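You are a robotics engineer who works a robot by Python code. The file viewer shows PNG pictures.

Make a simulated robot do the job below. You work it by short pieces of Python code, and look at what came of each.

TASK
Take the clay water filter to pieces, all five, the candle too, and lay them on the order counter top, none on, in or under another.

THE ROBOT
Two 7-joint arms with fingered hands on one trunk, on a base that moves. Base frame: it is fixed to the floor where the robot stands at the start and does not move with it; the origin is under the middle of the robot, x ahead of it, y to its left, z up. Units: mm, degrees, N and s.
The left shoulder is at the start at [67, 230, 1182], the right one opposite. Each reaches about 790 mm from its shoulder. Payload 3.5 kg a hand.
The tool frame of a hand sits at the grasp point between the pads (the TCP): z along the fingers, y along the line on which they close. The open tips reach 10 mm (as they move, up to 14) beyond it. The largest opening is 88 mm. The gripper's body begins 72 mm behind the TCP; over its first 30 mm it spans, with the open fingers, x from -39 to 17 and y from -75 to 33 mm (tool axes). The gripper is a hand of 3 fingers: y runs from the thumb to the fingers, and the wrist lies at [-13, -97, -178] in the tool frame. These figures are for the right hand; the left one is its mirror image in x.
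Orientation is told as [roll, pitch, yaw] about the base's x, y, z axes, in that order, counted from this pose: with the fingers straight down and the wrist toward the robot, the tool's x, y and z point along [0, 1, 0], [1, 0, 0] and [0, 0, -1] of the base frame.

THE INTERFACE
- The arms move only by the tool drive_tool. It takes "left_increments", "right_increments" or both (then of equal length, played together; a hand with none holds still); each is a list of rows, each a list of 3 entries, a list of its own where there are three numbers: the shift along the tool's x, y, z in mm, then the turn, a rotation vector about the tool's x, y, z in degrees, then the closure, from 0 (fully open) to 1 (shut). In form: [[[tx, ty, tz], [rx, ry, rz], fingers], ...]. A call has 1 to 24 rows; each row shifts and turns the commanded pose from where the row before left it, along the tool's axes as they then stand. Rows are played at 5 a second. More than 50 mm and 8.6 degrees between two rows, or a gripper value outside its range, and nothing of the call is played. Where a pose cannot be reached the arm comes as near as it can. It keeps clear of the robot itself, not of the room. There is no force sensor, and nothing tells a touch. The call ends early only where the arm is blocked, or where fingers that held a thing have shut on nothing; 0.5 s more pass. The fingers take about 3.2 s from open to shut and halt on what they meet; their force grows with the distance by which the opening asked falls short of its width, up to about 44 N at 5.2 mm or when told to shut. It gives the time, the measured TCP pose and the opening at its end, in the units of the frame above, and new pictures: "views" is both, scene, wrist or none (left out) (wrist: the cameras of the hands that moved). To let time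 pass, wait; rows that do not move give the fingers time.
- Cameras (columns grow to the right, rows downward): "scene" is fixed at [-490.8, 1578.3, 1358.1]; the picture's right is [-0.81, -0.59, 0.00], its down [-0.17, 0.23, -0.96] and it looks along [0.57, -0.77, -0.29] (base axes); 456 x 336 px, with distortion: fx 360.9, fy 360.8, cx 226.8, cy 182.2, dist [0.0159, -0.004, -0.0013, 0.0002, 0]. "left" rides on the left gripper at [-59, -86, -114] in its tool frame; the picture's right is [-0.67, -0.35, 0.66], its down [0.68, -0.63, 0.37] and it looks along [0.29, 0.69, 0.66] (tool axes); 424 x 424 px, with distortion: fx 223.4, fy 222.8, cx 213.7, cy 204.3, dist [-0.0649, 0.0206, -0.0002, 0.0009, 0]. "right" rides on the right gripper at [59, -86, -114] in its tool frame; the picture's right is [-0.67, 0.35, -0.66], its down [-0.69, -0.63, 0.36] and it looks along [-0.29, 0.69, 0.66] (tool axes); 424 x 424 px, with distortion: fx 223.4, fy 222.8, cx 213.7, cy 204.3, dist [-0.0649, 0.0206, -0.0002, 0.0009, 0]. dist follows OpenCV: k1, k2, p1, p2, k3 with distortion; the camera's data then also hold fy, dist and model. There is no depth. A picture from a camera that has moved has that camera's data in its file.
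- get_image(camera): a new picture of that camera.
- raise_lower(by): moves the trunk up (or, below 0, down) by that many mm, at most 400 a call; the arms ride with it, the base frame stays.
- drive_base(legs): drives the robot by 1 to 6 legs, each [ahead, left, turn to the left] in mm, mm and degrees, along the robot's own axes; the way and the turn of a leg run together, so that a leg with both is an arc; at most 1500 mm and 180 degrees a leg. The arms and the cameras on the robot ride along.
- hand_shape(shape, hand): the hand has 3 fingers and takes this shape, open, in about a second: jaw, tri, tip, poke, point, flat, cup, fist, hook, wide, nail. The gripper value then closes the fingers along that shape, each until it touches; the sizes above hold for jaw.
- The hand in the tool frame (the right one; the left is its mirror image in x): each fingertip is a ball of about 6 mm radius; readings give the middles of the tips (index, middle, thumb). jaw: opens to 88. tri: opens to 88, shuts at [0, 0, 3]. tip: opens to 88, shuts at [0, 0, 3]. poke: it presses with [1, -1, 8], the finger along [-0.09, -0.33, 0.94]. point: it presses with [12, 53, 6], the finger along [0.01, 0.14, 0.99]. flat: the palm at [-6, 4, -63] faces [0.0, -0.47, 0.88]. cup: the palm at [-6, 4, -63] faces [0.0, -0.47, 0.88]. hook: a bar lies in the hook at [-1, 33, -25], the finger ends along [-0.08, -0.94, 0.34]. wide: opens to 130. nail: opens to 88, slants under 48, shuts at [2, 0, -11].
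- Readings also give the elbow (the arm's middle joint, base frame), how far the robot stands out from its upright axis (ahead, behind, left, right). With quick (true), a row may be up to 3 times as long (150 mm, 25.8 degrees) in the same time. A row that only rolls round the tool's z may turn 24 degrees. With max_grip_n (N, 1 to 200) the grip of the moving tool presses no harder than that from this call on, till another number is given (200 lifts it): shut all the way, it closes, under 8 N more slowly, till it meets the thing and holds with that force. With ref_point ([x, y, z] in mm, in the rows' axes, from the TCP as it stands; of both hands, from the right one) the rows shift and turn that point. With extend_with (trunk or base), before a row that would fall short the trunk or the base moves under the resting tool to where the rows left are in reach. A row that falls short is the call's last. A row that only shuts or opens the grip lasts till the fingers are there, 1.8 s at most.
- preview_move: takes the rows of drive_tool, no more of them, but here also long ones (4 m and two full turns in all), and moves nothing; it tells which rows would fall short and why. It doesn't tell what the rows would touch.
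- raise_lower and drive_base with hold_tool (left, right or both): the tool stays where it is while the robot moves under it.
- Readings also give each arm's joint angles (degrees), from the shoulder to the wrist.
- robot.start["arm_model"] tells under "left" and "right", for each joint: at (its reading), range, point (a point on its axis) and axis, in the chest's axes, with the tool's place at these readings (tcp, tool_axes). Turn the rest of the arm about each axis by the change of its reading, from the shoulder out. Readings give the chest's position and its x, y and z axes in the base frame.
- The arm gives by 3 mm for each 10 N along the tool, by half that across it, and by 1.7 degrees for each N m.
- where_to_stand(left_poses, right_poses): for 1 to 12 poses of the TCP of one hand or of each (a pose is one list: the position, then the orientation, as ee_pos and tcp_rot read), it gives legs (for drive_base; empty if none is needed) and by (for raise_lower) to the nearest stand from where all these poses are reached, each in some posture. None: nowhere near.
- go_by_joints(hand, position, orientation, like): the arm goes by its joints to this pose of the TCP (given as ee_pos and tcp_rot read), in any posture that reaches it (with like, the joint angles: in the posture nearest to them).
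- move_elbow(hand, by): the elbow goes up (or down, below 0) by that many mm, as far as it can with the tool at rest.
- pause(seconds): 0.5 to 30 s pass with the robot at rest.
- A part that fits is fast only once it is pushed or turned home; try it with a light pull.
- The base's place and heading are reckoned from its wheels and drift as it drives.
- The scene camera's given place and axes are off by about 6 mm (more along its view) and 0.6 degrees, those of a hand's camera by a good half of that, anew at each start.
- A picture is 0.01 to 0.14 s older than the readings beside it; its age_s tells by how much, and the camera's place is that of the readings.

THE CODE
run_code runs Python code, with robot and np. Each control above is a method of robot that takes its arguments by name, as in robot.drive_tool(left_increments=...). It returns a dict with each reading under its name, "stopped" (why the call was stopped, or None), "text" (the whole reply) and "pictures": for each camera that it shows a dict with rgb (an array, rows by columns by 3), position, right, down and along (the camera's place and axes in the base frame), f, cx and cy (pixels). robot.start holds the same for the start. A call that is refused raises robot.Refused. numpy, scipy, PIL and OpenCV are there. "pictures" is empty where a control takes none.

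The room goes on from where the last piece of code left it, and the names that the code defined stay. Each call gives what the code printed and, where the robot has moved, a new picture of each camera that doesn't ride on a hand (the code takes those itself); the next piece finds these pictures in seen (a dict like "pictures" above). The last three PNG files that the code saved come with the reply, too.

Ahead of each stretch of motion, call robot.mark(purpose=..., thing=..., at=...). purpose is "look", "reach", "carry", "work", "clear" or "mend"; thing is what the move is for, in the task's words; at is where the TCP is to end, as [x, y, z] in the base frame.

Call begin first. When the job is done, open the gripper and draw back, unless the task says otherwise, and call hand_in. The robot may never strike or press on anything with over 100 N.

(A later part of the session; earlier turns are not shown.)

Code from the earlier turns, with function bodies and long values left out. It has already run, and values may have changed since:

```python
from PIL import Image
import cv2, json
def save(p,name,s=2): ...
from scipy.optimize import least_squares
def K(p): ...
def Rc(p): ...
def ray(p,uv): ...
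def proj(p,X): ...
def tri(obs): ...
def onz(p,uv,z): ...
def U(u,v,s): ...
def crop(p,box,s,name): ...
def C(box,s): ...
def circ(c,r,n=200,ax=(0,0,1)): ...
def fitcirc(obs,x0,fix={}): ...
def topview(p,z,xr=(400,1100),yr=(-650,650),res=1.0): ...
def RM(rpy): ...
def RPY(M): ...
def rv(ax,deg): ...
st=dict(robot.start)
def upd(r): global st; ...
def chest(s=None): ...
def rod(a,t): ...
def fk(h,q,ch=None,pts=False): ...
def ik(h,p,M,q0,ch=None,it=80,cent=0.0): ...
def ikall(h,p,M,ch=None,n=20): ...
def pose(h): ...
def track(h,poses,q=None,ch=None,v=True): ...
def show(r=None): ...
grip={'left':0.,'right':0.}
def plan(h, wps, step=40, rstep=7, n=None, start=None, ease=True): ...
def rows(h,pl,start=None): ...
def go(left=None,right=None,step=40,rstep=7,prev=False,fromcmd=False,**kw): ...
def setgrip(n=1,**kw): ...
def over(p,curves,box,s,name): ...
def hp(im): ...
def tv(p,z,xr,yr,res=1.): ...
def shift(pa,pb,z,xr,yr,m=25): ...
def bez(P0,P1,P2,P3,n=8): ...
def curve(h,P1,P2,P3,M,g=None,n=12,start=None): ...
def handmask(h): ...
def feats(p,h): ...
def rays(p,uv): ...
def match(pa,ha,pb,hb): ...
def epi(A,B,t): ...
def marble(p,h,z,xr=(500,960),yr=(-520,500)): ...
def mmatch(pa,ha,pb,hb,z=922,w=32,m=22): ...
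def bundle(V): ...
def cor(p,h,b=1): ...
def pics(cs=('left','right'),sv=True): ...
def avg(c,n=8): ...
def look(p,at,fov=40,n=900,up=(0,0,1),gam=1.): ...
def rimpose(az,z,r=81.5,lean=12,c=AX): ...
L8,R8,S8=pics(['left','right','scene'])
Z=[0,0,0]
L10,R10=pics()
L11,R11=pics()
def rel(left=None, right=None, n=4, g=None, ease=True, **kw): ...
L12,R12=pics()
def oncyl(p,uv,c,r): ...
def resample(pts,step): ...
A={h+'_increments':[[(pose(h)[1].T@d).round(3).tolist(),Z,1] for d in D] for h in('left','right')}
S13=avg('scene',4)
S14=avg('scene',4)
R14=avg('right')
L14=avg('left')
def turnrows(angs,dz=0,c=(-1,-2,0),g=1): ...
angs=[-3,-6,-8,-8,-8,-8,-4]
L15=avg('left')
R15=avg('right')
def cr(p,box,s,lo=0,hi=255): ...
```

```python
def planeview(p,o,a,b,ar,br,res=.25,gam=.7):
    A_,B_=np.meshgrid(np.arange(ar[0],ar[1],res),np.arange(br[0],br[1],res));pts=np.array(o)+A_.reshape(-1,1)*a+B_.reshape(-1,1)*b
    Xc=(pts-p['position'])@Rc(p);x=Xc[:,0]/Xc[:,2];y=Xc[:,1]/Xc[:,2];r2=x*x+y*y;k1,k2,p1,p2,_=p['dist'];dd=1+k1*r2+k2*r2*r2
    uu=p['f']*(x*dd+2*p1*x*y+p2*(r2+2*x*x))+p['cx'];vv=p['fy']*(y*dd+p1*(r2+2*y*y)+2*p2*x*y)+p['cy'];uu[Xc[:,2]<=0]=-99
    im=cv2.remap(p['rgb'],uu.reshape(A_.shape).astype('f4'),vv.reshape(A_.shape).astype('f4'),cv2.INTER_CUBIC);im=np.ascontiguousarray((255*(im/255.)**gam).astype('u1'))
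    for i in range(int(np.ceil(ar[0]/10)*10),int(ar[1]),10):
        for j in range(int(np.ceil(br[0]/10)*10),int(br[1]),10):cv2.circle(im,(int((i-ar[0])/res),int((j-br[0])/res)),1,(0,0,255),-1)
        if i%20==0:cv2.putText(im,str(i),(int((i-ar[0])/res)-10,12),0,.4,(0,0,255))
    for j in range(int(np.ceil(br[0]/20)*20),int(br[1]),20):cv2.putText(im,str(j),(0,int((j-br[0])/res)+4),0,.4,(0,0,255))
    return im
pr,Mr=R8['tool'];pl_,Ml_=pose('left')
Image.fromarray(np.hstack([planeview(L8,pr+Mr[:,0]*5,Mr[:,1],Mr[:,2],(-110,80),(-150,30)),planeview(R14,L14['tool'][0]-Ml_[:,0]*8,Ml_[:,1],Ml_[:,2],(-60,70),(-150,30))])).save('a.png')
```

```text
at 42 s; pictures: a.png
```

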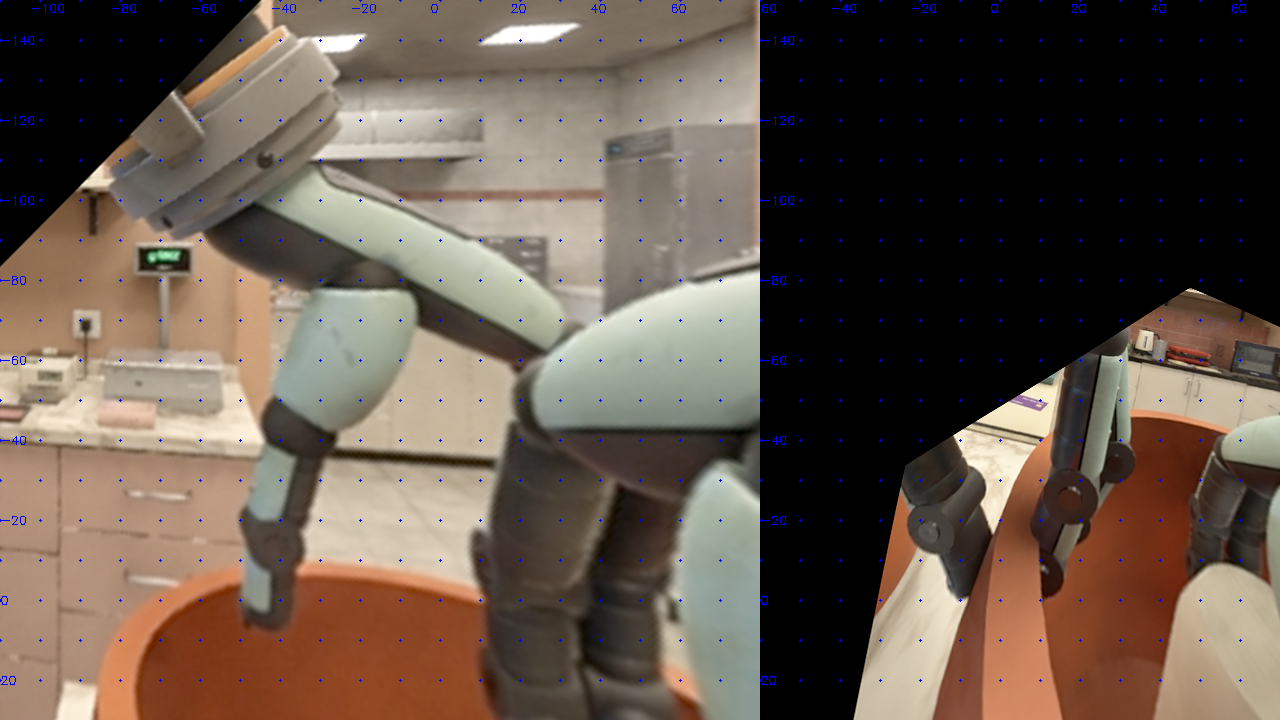

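```python
angs=[-4,-8,-8,-8,-8,-8,-8,-4]
r=upd(robot.drive_tool(right_increments=turnrows(angs,dz=-3.5,c=(-1,-1,0))));show()
print(st['left_fingertips'],st['right_fingertips'])
L16=avg('left',3);R16=avg('right',3);save(L16,'left.png');save(R16,'right.png')
```

```text
t 44.0 stop None base [191.3, -79.2, 0.2] chest [166.7, -83.8, 1309.3] [-381.0, 74.0]
  left [649.7, -224.7, 1066.7] [-0.3, -11.5, -84.8] gap 2.4 q [70.4, 17.6, -63.9, 74.7, 102.7, -54.2, -11.5] elb [509.4, 161.5, 1223.4]
  right [659.0, -305.5, 1032.4] [0.2, 0.4, 90.8] gap 29.5 q [73.5, 65.4, -88.1, 86.9, 147.7, -60.4, -58.8] elb [432.4, -531.3, 1321.5]
[[-5.8, 1.6, 3.6], [9.9, 2.8, 1.3], [-0.7, -10.8, 1.3]] [[6.4, 26.3, 3.5], [-10.5, 27.5, 5.0], [-2.8, -28.4, 1.6]]
at 44 s; pictures: scene, left.png, right.png
```

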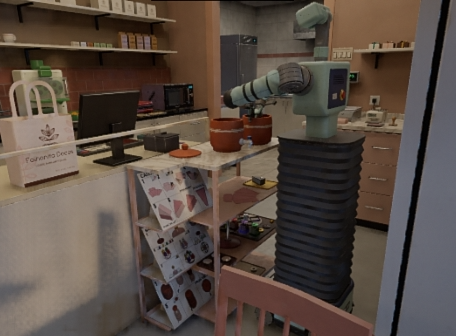

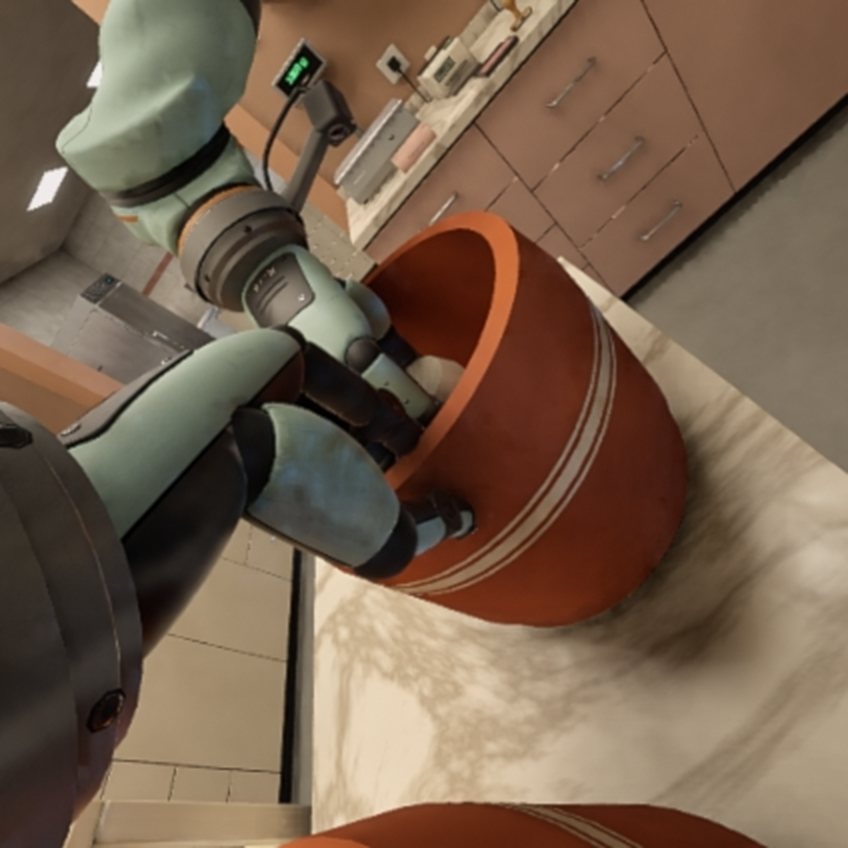

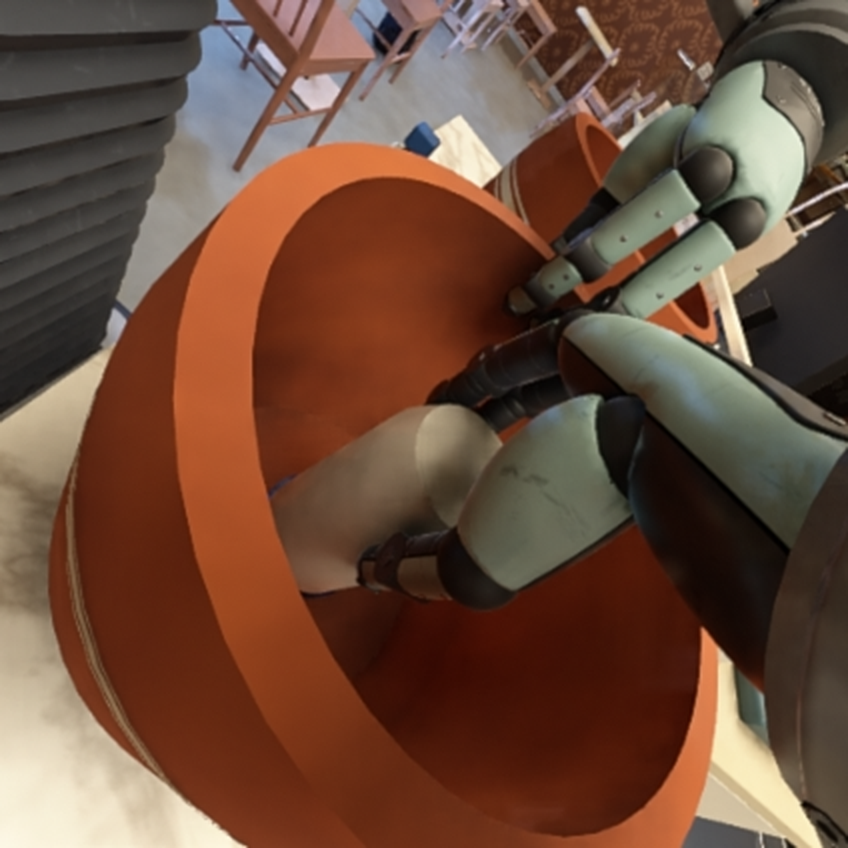

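```python
from scipy.ndimage import map_coordinates
def toolcam(p):
    t,M=p['tool'];Rm=M.T@Rc(p);q=dict(p);q.update(position=M.T@(p['position']-t),right=Rm[:,0],down=Rm[:,1],along=Rm[:,2]);return q
def edges(p,pts,sign,w=7,ch=None,thr=4):
    q=proj(p,pts);t=np.gradient(q,axis=0);t/=np.linalg.norm(t,axis=1)[:,None];n=np.c_[t[:,1],-t[:,0]];n*=np.sign(((q-q.mean(0))*n).sum(1))[:,None]
    g=cv2.GaussianBlur(p['rgb'].astype('f4').mean(2) if ch is None else p['rgb'][...,ch].astype('f4'),(0,0),.7);s=np.arange(-w,w+.01,.2)
    uv=q[:,None]+s[None,:,None]*n[:,None];v=map_coordinates(g,[uv[...,1],uv[...,0]],order=3,mode='nearest');d=np.gradient(v,axis=1)/.2
    d=abs(d) if sign==0 else d*sign;k=d.argmax(1);ok=(d.max(1)>thr)&(k>0)&(k<len(s)-1)&(q.min(1)>3)&(q.max(1)<420)
    return q+s[k,None]*n,n,ok
def fitrim(p,x0,h='right',rads=((76.3,1),(86,-1))):
    hm=cv2.resize(handmask(h),(424,424));x=np.array(x0,float)
    for w in(12,8,4,3):
        E=[]
        for r,sg in rads:
            e,n,ok=edges(p,circ(x[:3],r,240,(x[3],x[4],1)),sg,w);ei=np.clip(e.round().astype(int),0,423);ok&=hm[ei[:,1],ei[:,0]]>0;E.append((r,e,n,ok))
        f=lambda x:np.concatenate([((proj(p,circ(x[:3],r,240,(x[3],x[4],1)))-e)*n).sum(1)[ok] for r,e,n,ok in E])
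        s=least_squares(f,x,loss='cauchy',f_scale=.7,x_scale=[1,1,1,.01,.01]);x=s.x
    return x,np.median(abs(s.fun))
for nm,p in(('R10',R10),('R11',R11),('R12',R12),('R14',R14),('R15',R15),('R16',R16)):
    x,e=fitrim(toolcam(p),[0,-1,-59,0,0]);print(nm,x[:3].round(1),np.degrees(x[3:]).round(1),round(e,2),'world',(p['tool'][0]+p['tool'][1]@x[:3]).round(1),np.degrees(p['tool'][1]@[-x[3],-x[4],-1])[:2].round(1))
Image.fromarray(np.hstack([cr(p,(115,185,265,305),4,0,170) for p in(R10,R15,R16)])).save('a.png')
```

```text
R10 [ -0.8  -0.8 -57.7] [-0. -0.] 0.2 world [ 701.7  -51.6 1244.4] [0.2 0.1]
R11 [  0.1  -1.9 -57.3] [0.1 0.1] 0.2 world [ 701.2  -50.7 1244.3] [ 0.2 -0. ]
R12 [  2.2  -2.2 -56.6] [-1.2  0.6] 0.21 world [ 701.5  -48.9 1317.1] [-0.3  1.5]
R14 [  0.1  -1.4 -56.3] [-0. -0.] 0.23 world [ 659.5 -305.6 1086.3] [0. 0.]
R15 [ -1.3   1.  -57.2] [-0.1 -0.1] 0.39 world [ 659.9 -305.3 1087.2] [0.1 0.1]
R16 [  0.1   0.7 -56.8] [-1.1 -0.9] 0.22 world [ 659.1 -304.4 1089.1] [-0.9  1.2]
at 44 s; pictures: a.png
```

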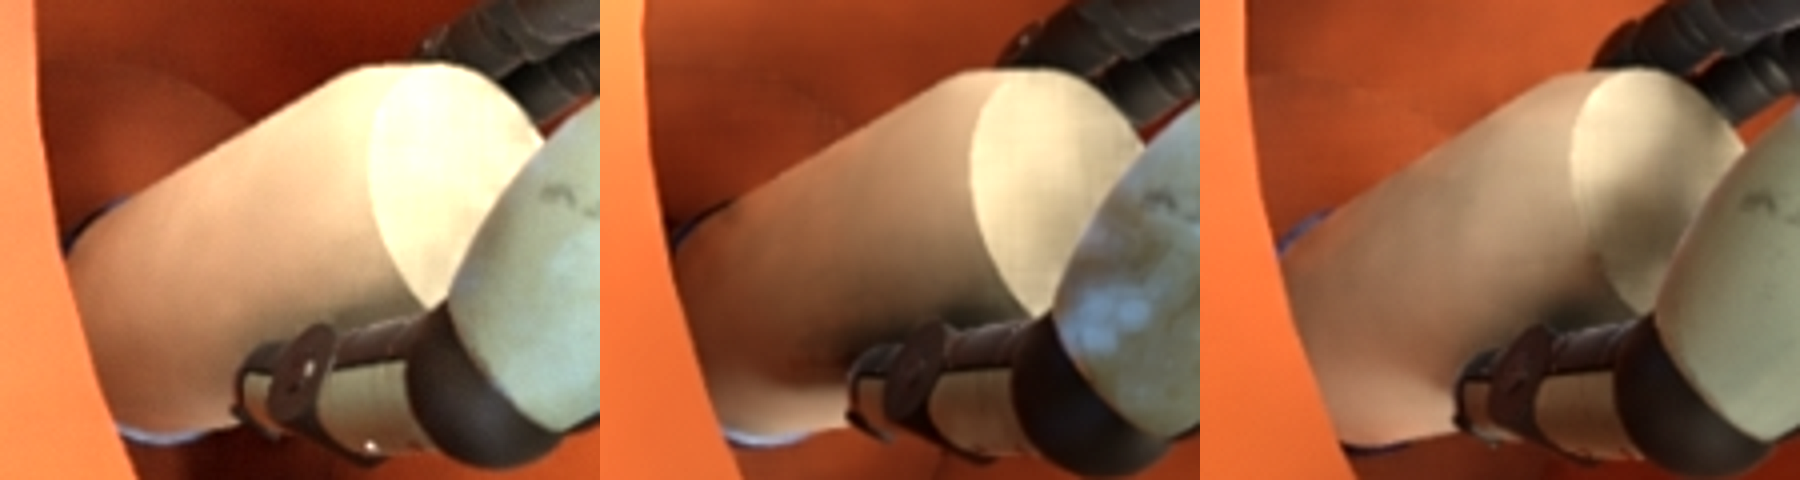

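```python
import matplotlib; matplotlib.use('Agg'); import matplotlib.pyplot as plt
R16=avg('right',10)
def fittop(p,x0,ax,r=21.3):
    x=np.array(x0,float);T=np.linspace(0,360,360)
    for w in(5,3,2):
        q=proj(p,circ(x,r,360,ax));e,n,ok=edges(p,circ(x,r,360,ax),-1,w,ch=2,thr=1.5)
        thumb=(q[:,0]-251)*(-(262-218))+(q[:,1]-218)*(224-251)   # side of the thumb's edge
        ok&=thumb>330
        f=lambda x:((proj(p,circ(x,r,360,ax))-e)*n).sum(1)[ok]
        s=least_squares(f,x,loss='cauchy',f_scale=.4);x=s.x
    return x,T[ok],-s.fun
fig,axs=plt.subplots(4,1,figsize=(12,9))
for a,(nm,p) in zip(axs,(('R10',R10),('R14',R14),('R15',R15),('R16',R16))):
    pt=toolcam(p);x,e=fitrim(pt,[0,-1,-59,0,0]);ax=np.r_[x[3:],1]
    c,T,res=fittop(pt,x[:3]+ax*30,ax)
    # slide along the view ray to the pot's axis
    o=pt['position'];d=c-o;sol=np.linalg.lstsq(np.c_[d,-ax],x[:3]-o,rcond=None)
    print(nm,x.round(2),c.round(2),'depth under rim',sol[0][1].round(2),np.sqrt(sol[1]).round(2));a.plot(T,res,'.-');a.set_ylim(-.6,.6);a.grid();a.set_title(nm)
plt.tight_layout();plt.savefig('a.png')
```

```text
Traceback (most recent call last):
  File "code34", line 2, in <module>
    import matplotlib; matplotlib.use('Agg'); import matplotlib.pyplot as plt
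    ^^^^^^^^^^^^^^^^^
ModuleNotFoundError: No module named 'matplotlib'
at 44 s; pictures: none, as the robot has not moved
```

```python
R16=avg('right',10)
def fittop(p,x0,ax,r=21.3):
    x=np.array(x0,float);T=np.linspace(0,360,360)
    for w in(5,3,2):
        q=proj(p,circ(x,r,360,ax));e,n,ok=edges(p,circ(x,r,360,ax),-1,w,ch=2,thr=1.5)
        thumb=(q[:,0]-251)*(-(262-218))+(q[:,1]-218)*(224-251)
        ok&=thumb>330
        f=lambda x:((proj(p,circ(x,r,360,ax))-e)*n).sum(1)[ok]
        s=least_squares(f,x,loss='cauchy',f_scale=.4);x=s.x
    return x,T[ok],-s.fun
def candle_depth(lst):
    im=np.full((200*len(lst),1100,3),255,'u1')
    for k,(nm,p) in enumerate(lst):
        pt=toolcam(p);x,e=fitrim(pt,[0,-1,-59,0,0]);ax=np.r_[x[3:],1]
        c,T,res=fittop(pt,x[:3]+ax*30,ax)
        o=pt['position'];d=c-o;sol=np.linalg.lstsq(np.c_[d,-ax],x[:3]-o,rcond=None)
        print(nm,x.round(2),c.round(2),'depth under rim',sol[0][1].round(2),np.sqrt(sol[1]).round(2),'rim world',(p['tool'][0]+p['tool'][1]@x[:3]).round(1),np.degrees(p['tool'][1]@[-x[3],-x[4],-1])[:2].round(1))
        for t,e in zip(T,res):cv2.circle(im,(int(t*3),int(200*k+100-np.clip(e,-.6,.6)*150)),2,(0,0,0),-1)
    Image.fromarray(im).save('a.png')
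candle_depth((('R10',R10),('R14',R14),('R15',R15),('R16',R16)))
```

```text
R10 [ -0.85  -0.79 -57.67  -0.    -0.  ] [ -1.93   0.52 -26.  ] depth under rim 30.26 [0.13] rim world [ 701.7  -51.6 1244.4] [0.2 0.1]
R14 [  0.08  -1.41 -56.32  -0.    -0.  ] [ -1.02  -0.34 -24.91] depth under rim 30.12 [0.29] rim world [ 659.5 -305.6 1086.3] [0. 0.]
R15 [ -1.26   1.   -57.19  -0.    -0.  ] [ -2.41   2.46 -25.64] depth under rim 29.97 [0.02] rim world [ 659.9 -305.3 1087.2] [0.1 0.1]
R16 [ 1.100e-01  7.100e-01 -5.676e+01 -2.000e-02 -2.000e-02] [ -1.7    2.52 -24.93] depth under rim 29.69 [0.26] rim world [ 659.1 -304.4 1089.2] [-0.9  1.2]
at 44 s; pictures: a.png
```

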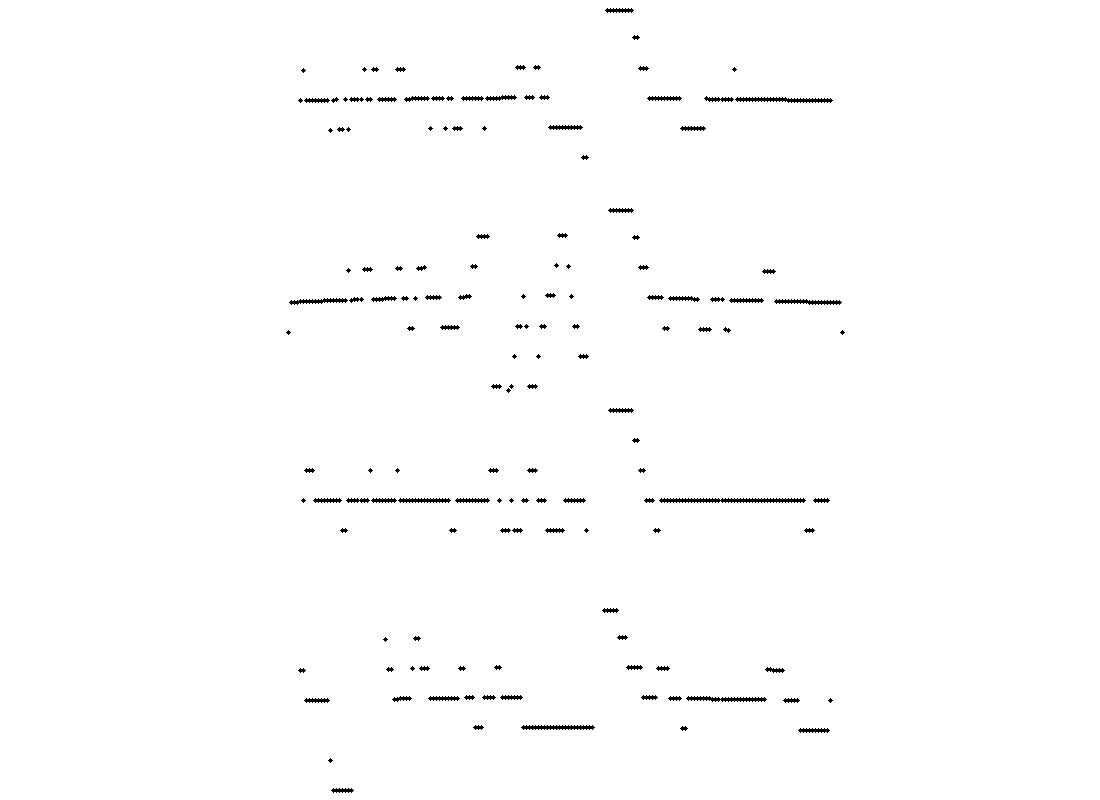

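```python
for a in (40,50,60,70,80,90):
    print(a,robot.preview_move(right_increments=[[Z,[0,0,-a/10],1]]*10)['text'])
p=pose('right')[0]
track('right',[(p,RM([0,0,y])) for y in (110,130,140,150,160,170)]);
```

```text
40 every row is in reach
right fingertips at the last pose, as now bent (base frame): [[635.0, -287.0, 1028.0], [646.0, -276.0, 1028.0], [677.0, -322.0, 1030.0]]
50 every row is in reach
right fingertips at the last pose, as now bent (base frame): [[632.0, -291.0, 1028.0], [642.0, -278.0, 1028.0], [680.0, -318.0, 1030.0]]
60 every row is in reach
right fingertips at the last pose, as now bent (base frame): [[631.0, -295.0, 1028.0], [637.0, -281.0, 1028.0], [682.0, -314.0, 1030.0]]
70 every row is in reach
right fingertips at the last pose, as now bent (base frame): [[630.0, -300.0, 1028.0], [634.0, -284.0, 1028.0], [684.0, -309.0, 1030.0]]
80 every row is in reach
right fingertips at the last pose, as now bent (base frame): [[630.0, -304.0, 1028.0], [631.0, -289.0, 1028.0], [684.0, -304.0, 1030.0]]
90 every row is in reach
right fingertips at the last pose, as now bent (base frame): [[630.0, -309.0, 1028.0], [629.0, -293.0, 1028.0], [684.0, -299.0, 1030.0]]
right [ 659. -306. 1032.] [  0.   0. 110.] q [ 55.  52. -52.  75. 140. -99. -54.] err 0.0 marg 24 elb [ 442. -509. 1231.]
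right [ 659. -306. 1032.] [  0.   0. 130.] q [  58.   45.  -51.   66.  147. -120.  -61.] err 0.0 marg 17 elb [ 464. -476. 1225.]
right [ 659. -306. 1032.] [  0.   0. 140.] q [  62.   44.  -56.   62.  152. -125.  -67.] err 0.0 marg 12 elb [ 475. -464. 1236.]
right [ 659. -306. 1032.] [  0.   0. 150.] q [  66.   42.  -62.   59.  156. -130.  -73.] err 0.0 marg 8 elb [ 486. -451. 1248.]
right [ 659. -306. 1032.] [  0.   0. 160.] q [  70.   41.  -69.   57.  159. -133.  -80.] err 0.0 marg 5 elb [ 494. -439. 1259.]
right [ 659. -306. 1032.] [  0.   0. 170.] q [  73.   40.  -75.   56.  161. -136.  -87.] err 0.0 marg 3 elb [ 501. -427. 1269.]
at 44 s; pictures: scene
```

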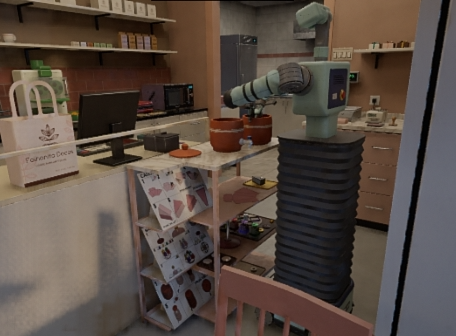

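```python
angs=[-5,-8,-8,-8,-8,-8,-5]
r=upd(robot.drive_tool(right_increments=turnrows(angs,dz=1.0,c=(-.5,.5,0))));show()
print(st['left_fingertips'],st['right_fingertips'])
L17=avg('left',3);R17=avg('right',6)
candle_depth((('R17',R17),));save(L17,'left.png');save(R17,'right.png')
```

```text
t 45.7 stop None base [191.3, -79.2, 0.2] chest [168.3, -83.4, 1307.5] [-381.0, 74.0]
  left [649.9, -224.3, 1066.6] [-0.3, -11.4, -84.8] gap 2.4 q [70.7, 17.7, -63.9, 74.8, 102.8, -54.3, -11.2] elb [507.8, 161.2, 1224.3]
  right [659.7, -308.1, 1030.9] [0.0, 0.2, 141.0] gap 29.8 q [70.8, 48.6, -75.1, 64.4, 158.4, -112.6, -77.7] elb [481.1, -471.0, 1275.4]
[[-5.8, 1.6, 3.6], [9.9, 2.8, 1.3], [-0.7, -10.8, 1.3]] [[6.4, 26.3, 3.5], [-9.6, 26.0, 4.6], [-1.9, -28.6, 2.1]]
R17 [-2.770e+00  2.340e+00 -5.669e+01  1.000e-02 -1.000e-02] [ -3.44   3.3  -26.08] depth under rim 29.19 [0.05] rim world [ 659.5 -304.3 1087.6] [-0.3  1.1]
at 46 s; pictures: scene, a.png, left.png, right.png
```

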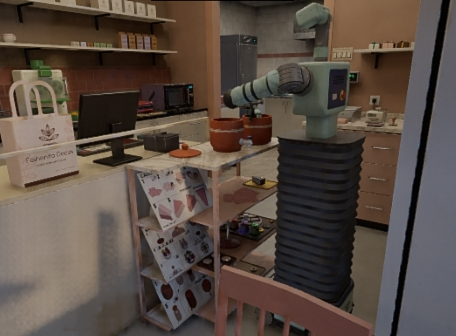

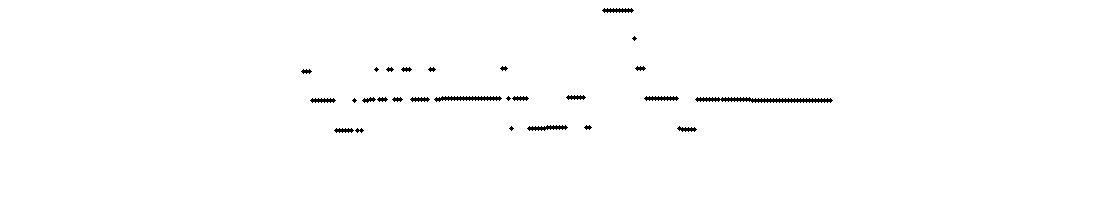

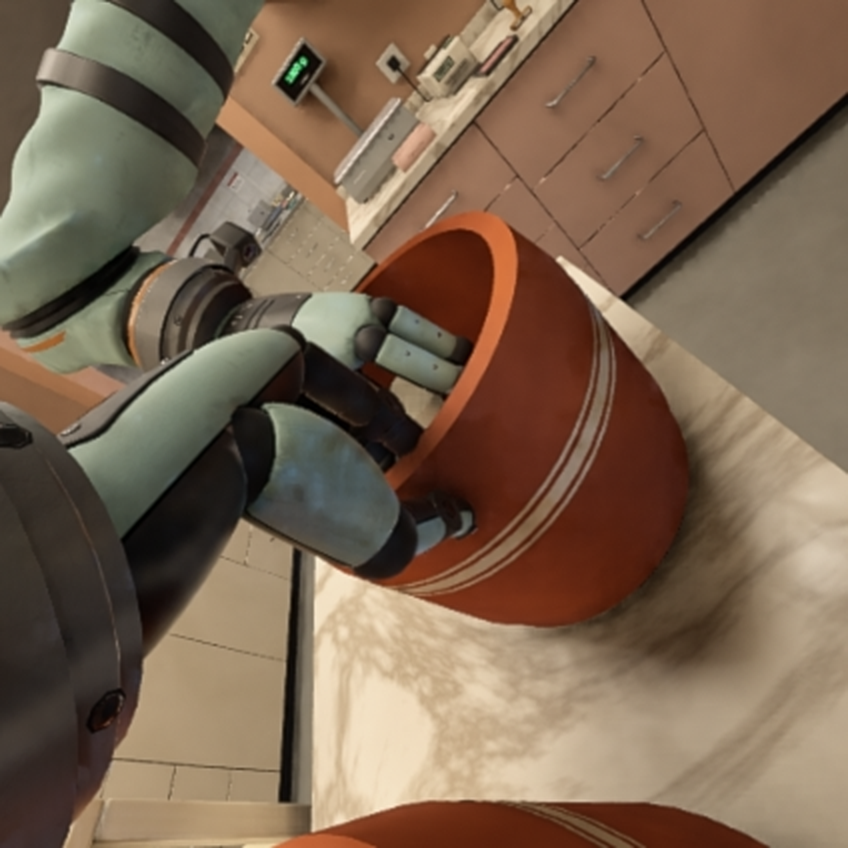

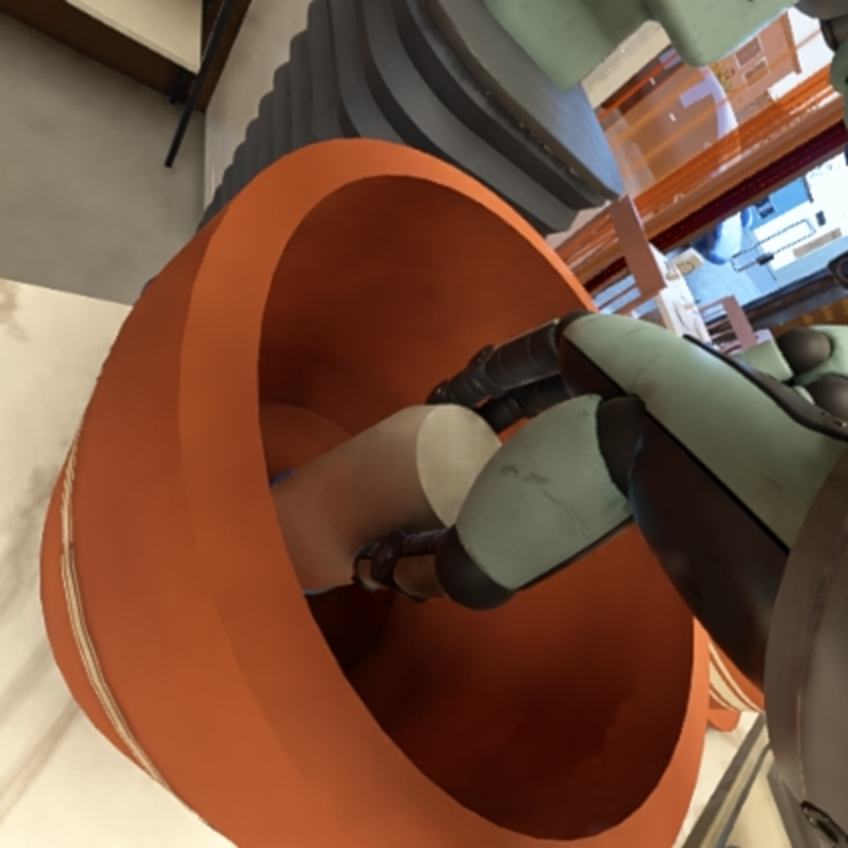

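```python
angs=[-5,-8,-8,-8,-8,-4]
print(robot.preview_move(right_increments=turnrows(angs,dz=-1.5,c=(-1,1,0))+[[[0,0,-50],Z,1]]*4)['text'])
r=upd(robot.drive_tool(right_increments=turnrows(angs,dz=-1.5,c=(-1,1,0))));show()
print(st['left_fingertips'],st['right_fingertips'])
L18=avg('left',3);R18=avg('right',6)
candle_depth((('R18',R18),));save(L18,'left.png');save(R18,'right.png')
```

```text
right hand would fall short: row 7, 8, 9, 10 (row 7: joint 5 at its end (1 is at the shoulder); short by 39.0 mm and 0.0 degrees; another posture of the arm reaches the last pose; with extend_with the robot looks for a place from which the rows are in reach)
right fingertips at the last pose, as now bent (base frame): [[632.0, -309.0, 1228.0], [632.0, -293.0, 1228.0], [687.0, -299.0, 1230.0]]
t 47.3 stop None base [191.3, -79.2, 0.2] chest [168.2, -83.3, 1307.5] [-381.0, 74.0]
  left [649.2, -224.8, 1066.2] [-0.3, -11.4, -84.8] gap 2.4 q [70.7, 17.7, -63.9, 74.9, 102.7, -54.4, -11.2] elb [507.8, 161.2, 1224.3]
  right [659.5, -306.7, 1033.4] [0.3, -0.2, -178.0] gap 29.8 q [75.3, 39.2, -78.6, 58.5, 162.4, -139.9, -93.0] elb [503.8, -421.8, 1281.3]
[[-5.8, 1.6, 3.6], [9.9, 2.8, 1.3], [-0.7, -10.8, 1.3]] [[6.4, 26.3, 3.5], [-9.6, 26.0, 4.6], [-1.9, -28.6, 2.1]]
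R18 [-2.770e+00  9.200e-01 -5.433e+01  2.000e-02 -1.000e-02] [ -3.45   2.29 -23.77] depth under rim 28.84 [0.02] rim world [ 658.7 -303.7 1087.7] [-0.5  1.3]
at 47 s; pictures: scene, a.png, left.png, right.png
```

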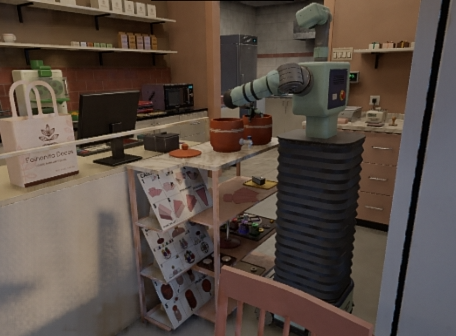

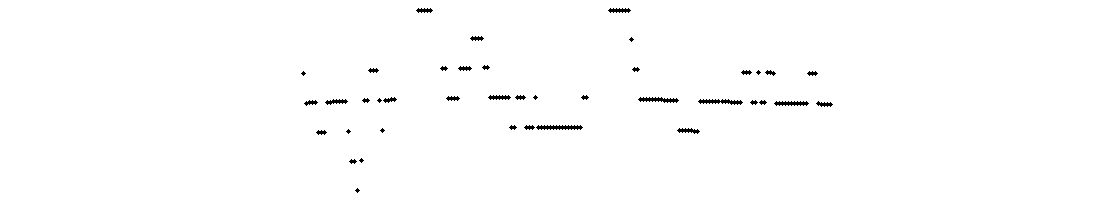

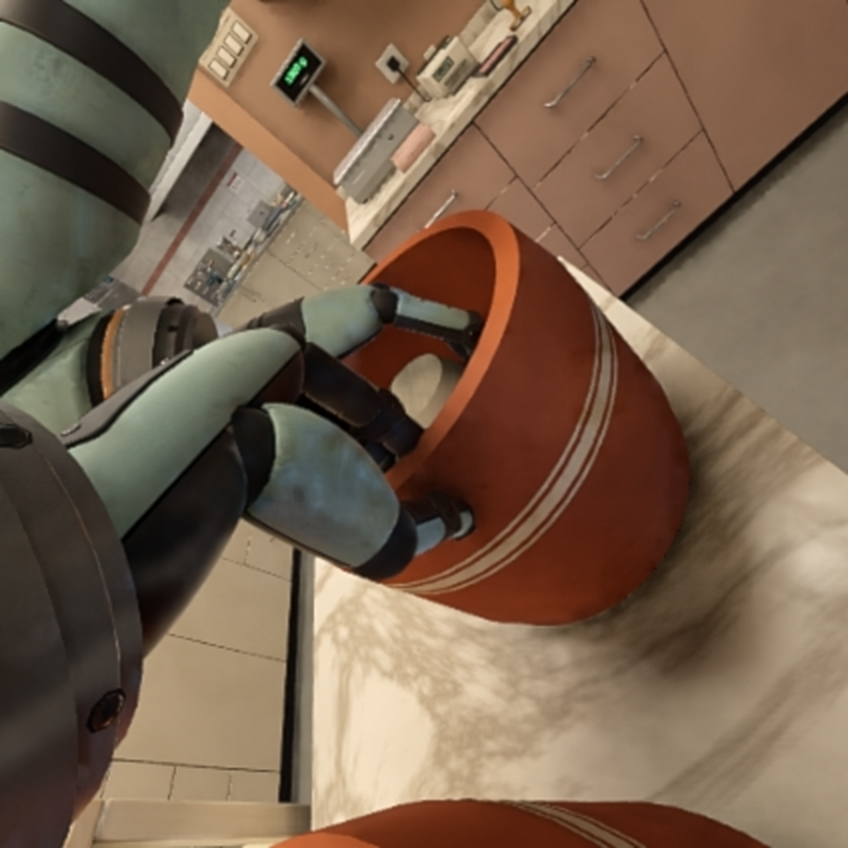

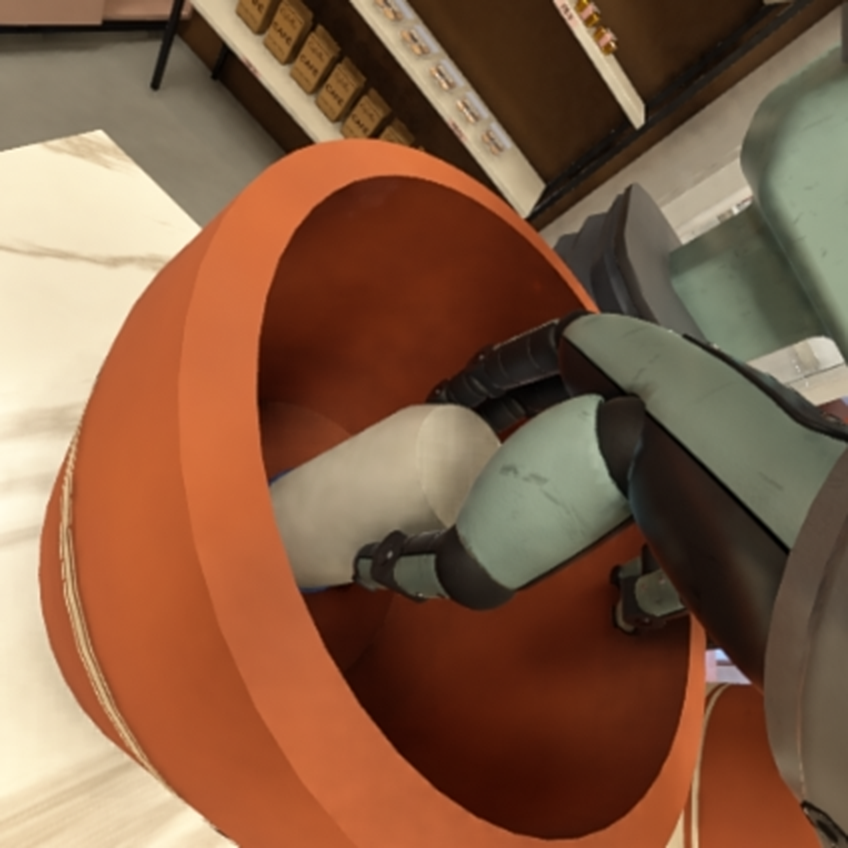

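```python
pr,Mr=R18['tool'];pl_,Ml_=pose('left')
a=planeview(L18,pr-Mr[:,0]*12,Mr[:,1],Mr[:,2],(-60,80),(-110,30))
Image.fromarray(a).save('a.png')
print(tri([(R14,U(316,243,2)),(R15,U(440,154,2))]),tri([(R14,U(420,245,2)),(R15,U(505,212,2))]))
print(tri([(R16,U(708,172,2)),(R15,U(612,3,2))]),tri([(R16,U(740,222,2)),(R15,U(655,50,2))]))
print(robot.preview_move(right_increments=[[[0,0,4],Z,.3]]+[[Z,[0,0,19.2],.3]]*10)['text'])
```

```text
(array([ 639.9, -236.5, 1098.6]), [0.1, 0.1]) (array([ 655.8, -249.6, 1100.2]), [0.0, 0.0])
(array([ 640.6, -240.2, 1139.7]), [0.4, 0.4]) (array([ 657.1, -242.2, 1140.9]), [0.1, 0.1])
every row is in reach
right fingertips at the last pose, as now bent (base frame): [[684.0, -301.0, 1024.0], [681.0, -317.0, 1024.0], [629.0, -299.0, 1026.0]]
at 47 s; pictures: scene, a.png
```

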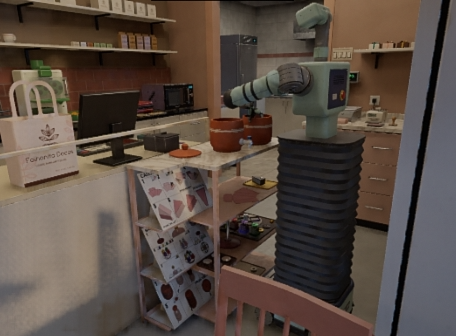

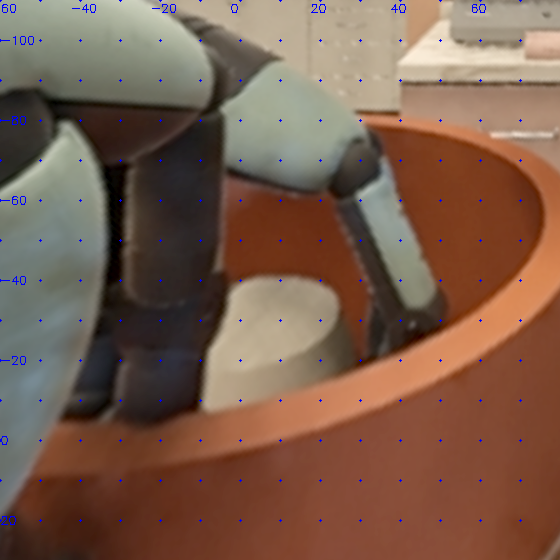

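```python
robot.mark(purpose='work',thing='candle',at=[660,-305,1029])
r=upd(robot.drive_tool(right_increments=[[[0,0,3.5],Z,1],[Z,Z,.28]]));grip['right']=.28;show();print(st['right_fingertips'])
R19=avg('right',3);candle_depth((('R19',R19),));save(R19,'a.png')
```

```text
t 49.0 stop None base [191.3, -79.1, 0.2] chest [166.7, -82.8, 1306.8] [-381.0, 74.0]
  left [648.9, -225.3, 1066.5] [-0.2, -11.3, -84.7] gap 2.4 q [70.8, 17.4, -64.0, 74.3, 102.8, -54.4, -11.2] elb [505.9, 158.4, 1223.8]
  right [659.2, -303.0, 1028.3] [0.3, -0.2, -178.0] gap 66.1 q [74.8, 38.4, -78.4, 57.5, 161.6, -139.8, -93.5] elb [504.0, -416.0, 1272.3]
[[5.2, 38.1, 4.1], [-9.1, 38.3, 4.3], [-0.4, -39.4, 2.9]]
R19 [ 2.670e+00 -1.100e+00 -5.727e+01 -1.000e-02 -0.000e+00] [  1.43   0.48 -26.73] depth under rim 28.91 [0.08] rim world [ 660.6 -305.3 1085.6] [ 0.  -0.1]
at 49 s; pictures: scene, a.png
```

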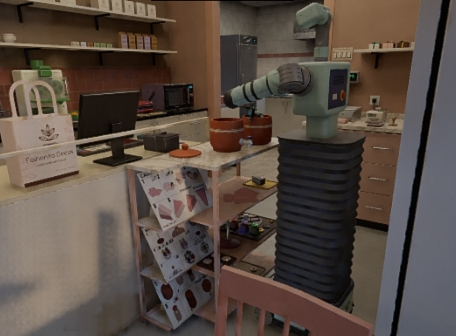

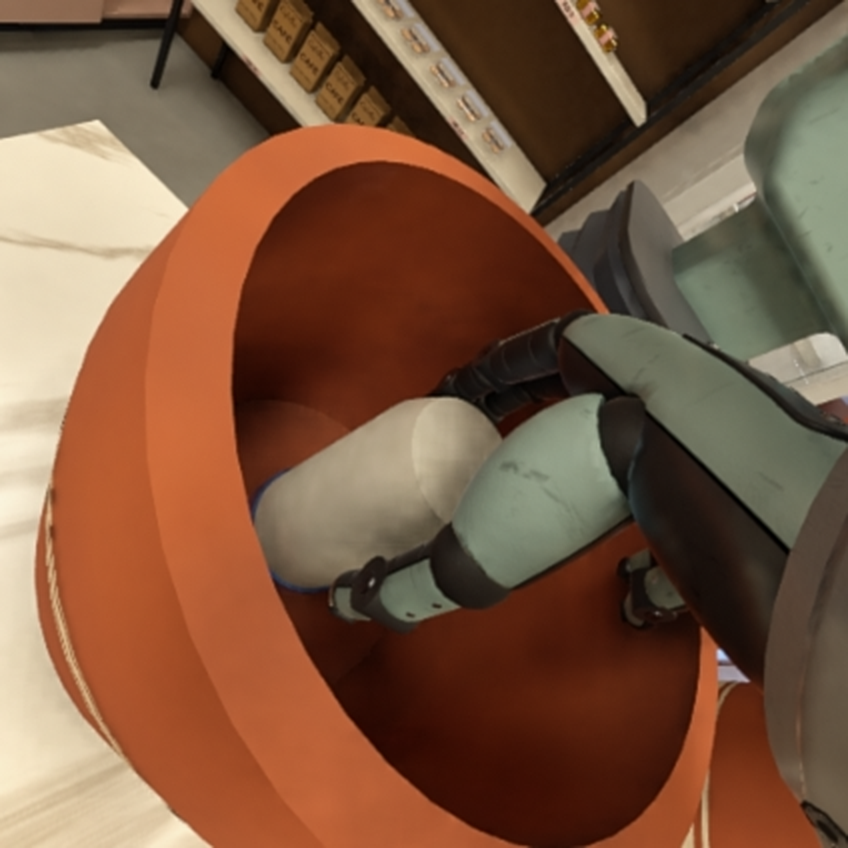

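```python
AX2=np.array([660.2,-305.4])
def swingback(z,to=-10):
    p,M=pose('right');y=st['right_tcp_rot'][2];y=y+360 if y<-90 else y;tot=y-to
    d=M.T@(np.r_[AX2,z]+RM([0,0,to])[:,0]*.8-p);n=int(np.ceil((tot-16)/18))
    rw=[[d.round(2).tolist(),[0,0,8],.28]]+[[Z,[0,0,(tot-16)/n],.28]]*n+[[Z,[0,0,8],.28]]
    return upd(robot.drive_tool(right_increments=rw))
r=swingback(1028);show()
R20=avg('right',3);candle_depth((('R20',R20),));save(R20,'a.png')
```

```text
t 52.6 stop None base [191.3, -79.2, 0.2] chest [166.2, -83.2, 1306.5] [-381.0, 74.0]
  left [649.0, -225.3, 1066.5] [-0.2, -11.2, -84.6] gap 2.5 q [70.8, 17.4, -63.9, 74.2, 102.9, -54.5, -11.2] elb [505.6, 158.4, 1223.5]
  right [659.2, -302.6, 1027.8] [0.0, -0.1, -9.7] gap 65.5 q [66.1, 65.4, -80.2, 117.4, 62.5, -82.0, 113.4] elb [427.6, -538.6, 1293.6]
R20 [ -2.27   2.4  -59.58   0.    -0.  ] [ -3.29   3.9  -29.3 ] depth under rim 28.74 [0.04] rim world [ 661.1 -305.2 1087.4] [ 0.1 -0.1]
at 53 s; pictures: scene, a.png
```

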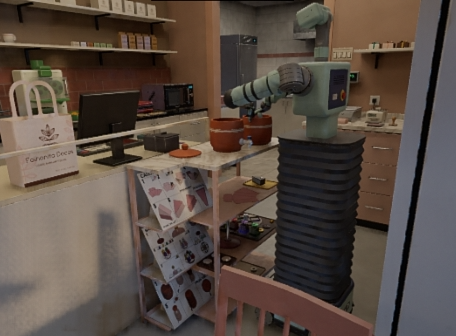

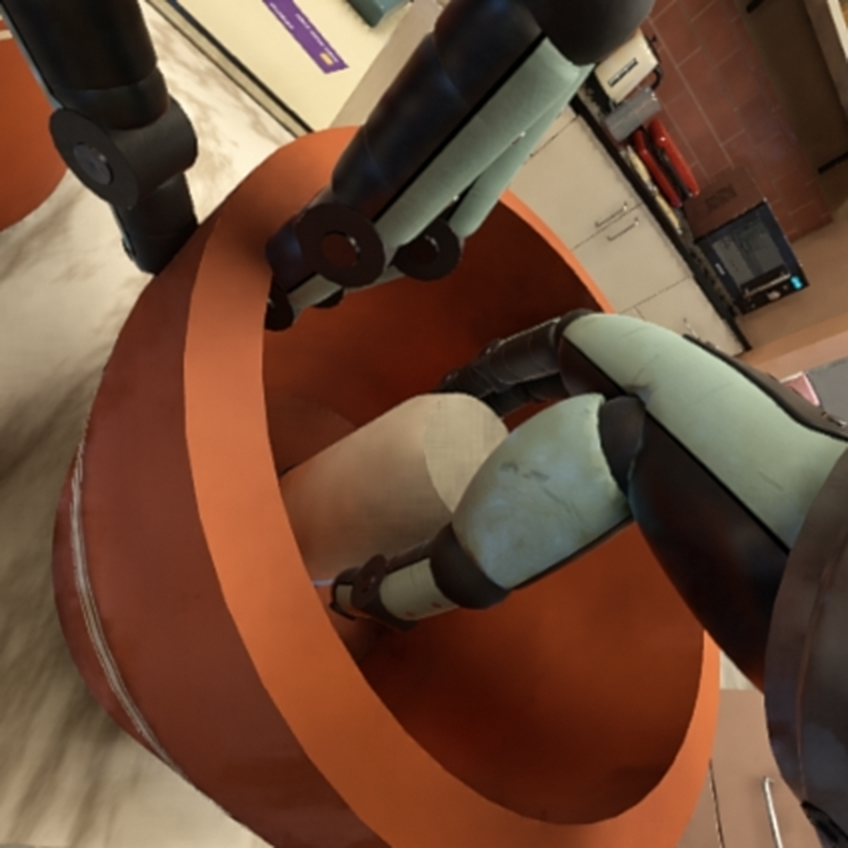

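```python
r=upd(robot.drive_tool(right_increments=[[[-1.5,2.2,0],Z,.33],[Z,Z,1]],max_grip_n=30));grip['right']=1;show();print(st['right_fingertips'])
angs=[-4]+[-8.4]*11+[-4]
rw=turnrows(angs,dz=-3.5,c=(-.8,0,0))
r=upd(robot.drive_tool(right_increments=rw));show();print(st['right_fingertips'])
L21=avg('left',2);R21=avg('right',5);candle_depth((('R21',R21),));save(R21,'a.png');save(L21,'b.png')
```

```text
t 54.6 stop None base [191.3, -79.2, 0.2] chest [166.3, -83.2, 1306.5] [-381.0, 74.0]
  left [649.0, -225.2, 1066.5] [-0.2, -11.2, -84.6] gap 2.5 q [70.8, 17.4, -63.9, 74.3, 102.9, -54.4, -11.2] elb [509.9, 159.9, 1227.5]
  right [660.9, -306.0, 1027.3] [0.0, -0.1, -9.7] gap 38.6 q [66.1, 65.5, -80.1, 116.9, 62.6, -81.5, 112.7] elb [423.4, -538.5, 1294.5]
[[4.8, 27.2, 2.7], [-9.9, 25.9, 3.1], [-0.6, -29.2, 3.1]]
t 57.5 stop None base [191.3, -79.2, 0.2] chest [165.4, -82.2, 1305.6] [-381.0, 74.0]
  left [650.5, -225.1, 1065.7] [-0.3, -11.2, -84.7] gap 2.5 q [71.0, 17.5, -64.0, 74.5, 102.8, -54.5, -10.9] elb [509.9, 159.9, 1227.5]
  right [659.6, -306.7, 1028.5] [-0.1, -0.2, 90.5] gap 35.4 q [64.2, 64.3, -73.7, 86.1, 141.0, -67.0, -52.6] elb [431.5, -535.1, 1285.6]
[[5.4, 27.3, 2.6], [-10.6, 27.8, 4.8], [-0.8, -27.8, 2.5]]
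R21 [ -1.52   2.33 -57.89   0.    -0.  ] [ -2.5    3.96 -28.27] depth under rim 28.05 [0.11] rim world [ 661.  -304.6 1086.4] [-0.1 -0.1]
at 57 s; pictures: scene, a.png, b.png
```

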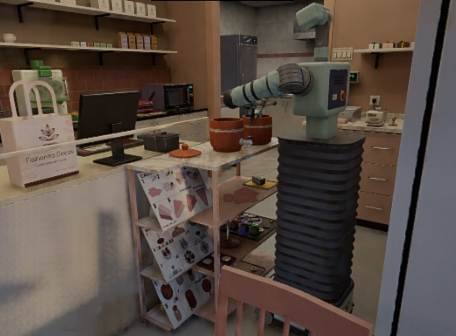

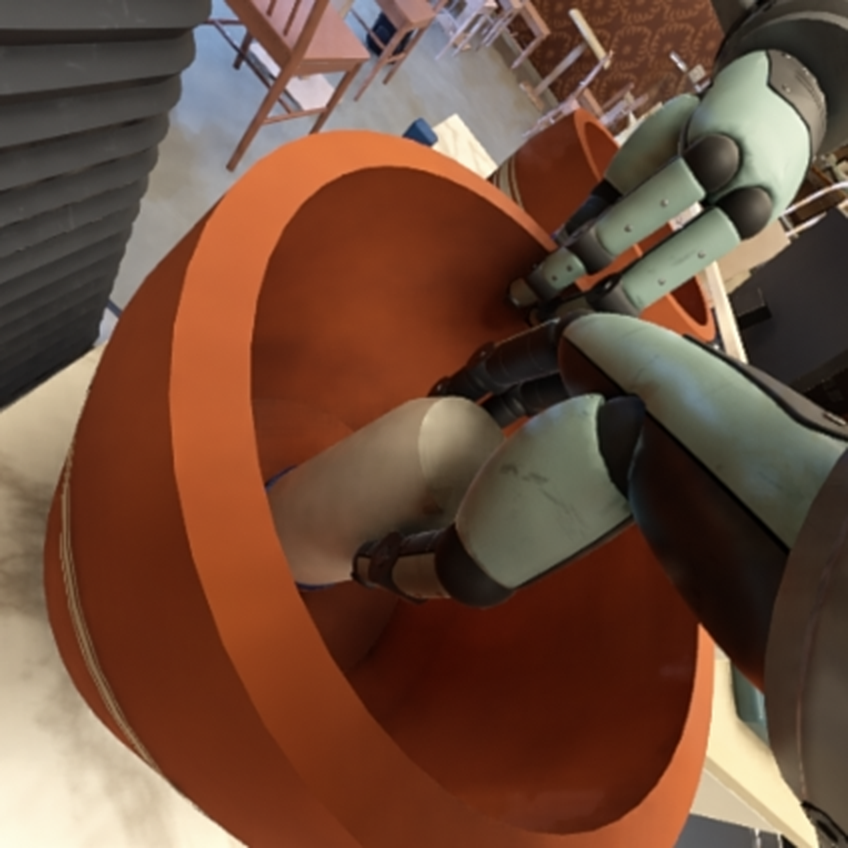

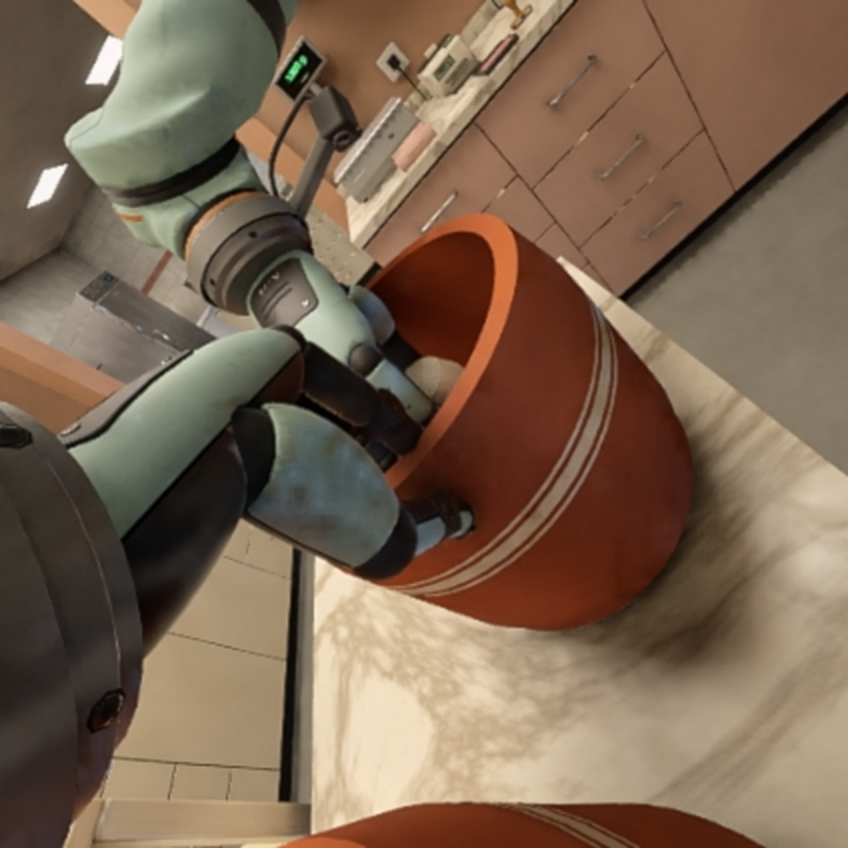

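```python
angs=[-4]+[-8.4]*9+[-4]
r=upd(robot.drive_tool(right_increments=turnrows(angs,dz=-1.5,c=(-.8,.5,0))));show();print(st['right_fingertips'])
L22=avg('left',2);R22=avg('right',5);candle_depth((('R22',R22),));save(R22,'a.png');save(L22,'b.png')
```

```text
t 59.9 stop None base [191.3, -79.2, 0.2] chest [166.7, -81.9, 1307.5] [-381.0, 74.0]
  left [650.5, -225.4, 1065.7] [-0.3, -11.4, -84.6] gap 2.5 q [70.8, 17.4, -64.0, 74.4, 102.7, -54.3, -11.0] elb [509.6, 156.8, 1227.0]
  right [661.4, -305.8, 1030.3] [-0.3, -0.4, 173.9] gap 35.4 q [74.5, 39.5, -77.9, 56.2, 162.8, -136.2, -90.9] elb [503.4, -420.4, 1278.5]
[[4.4, 27.8, 3.0], [-9.2, 27.0, 3.6], [0.9, -28.5, 3.3]]
R22 [-1.520e+00  1.640e+00 -5.723e+01  0.000e+00 -1.000e-02] [ -2.4    2.82 -28.31] depth under rim 27.54 [0.01] rim world [ 660.3 -304.5 1087.5] [-0.1 -0.2]
at 60 s; pictures: scene, a.png, b.png
```

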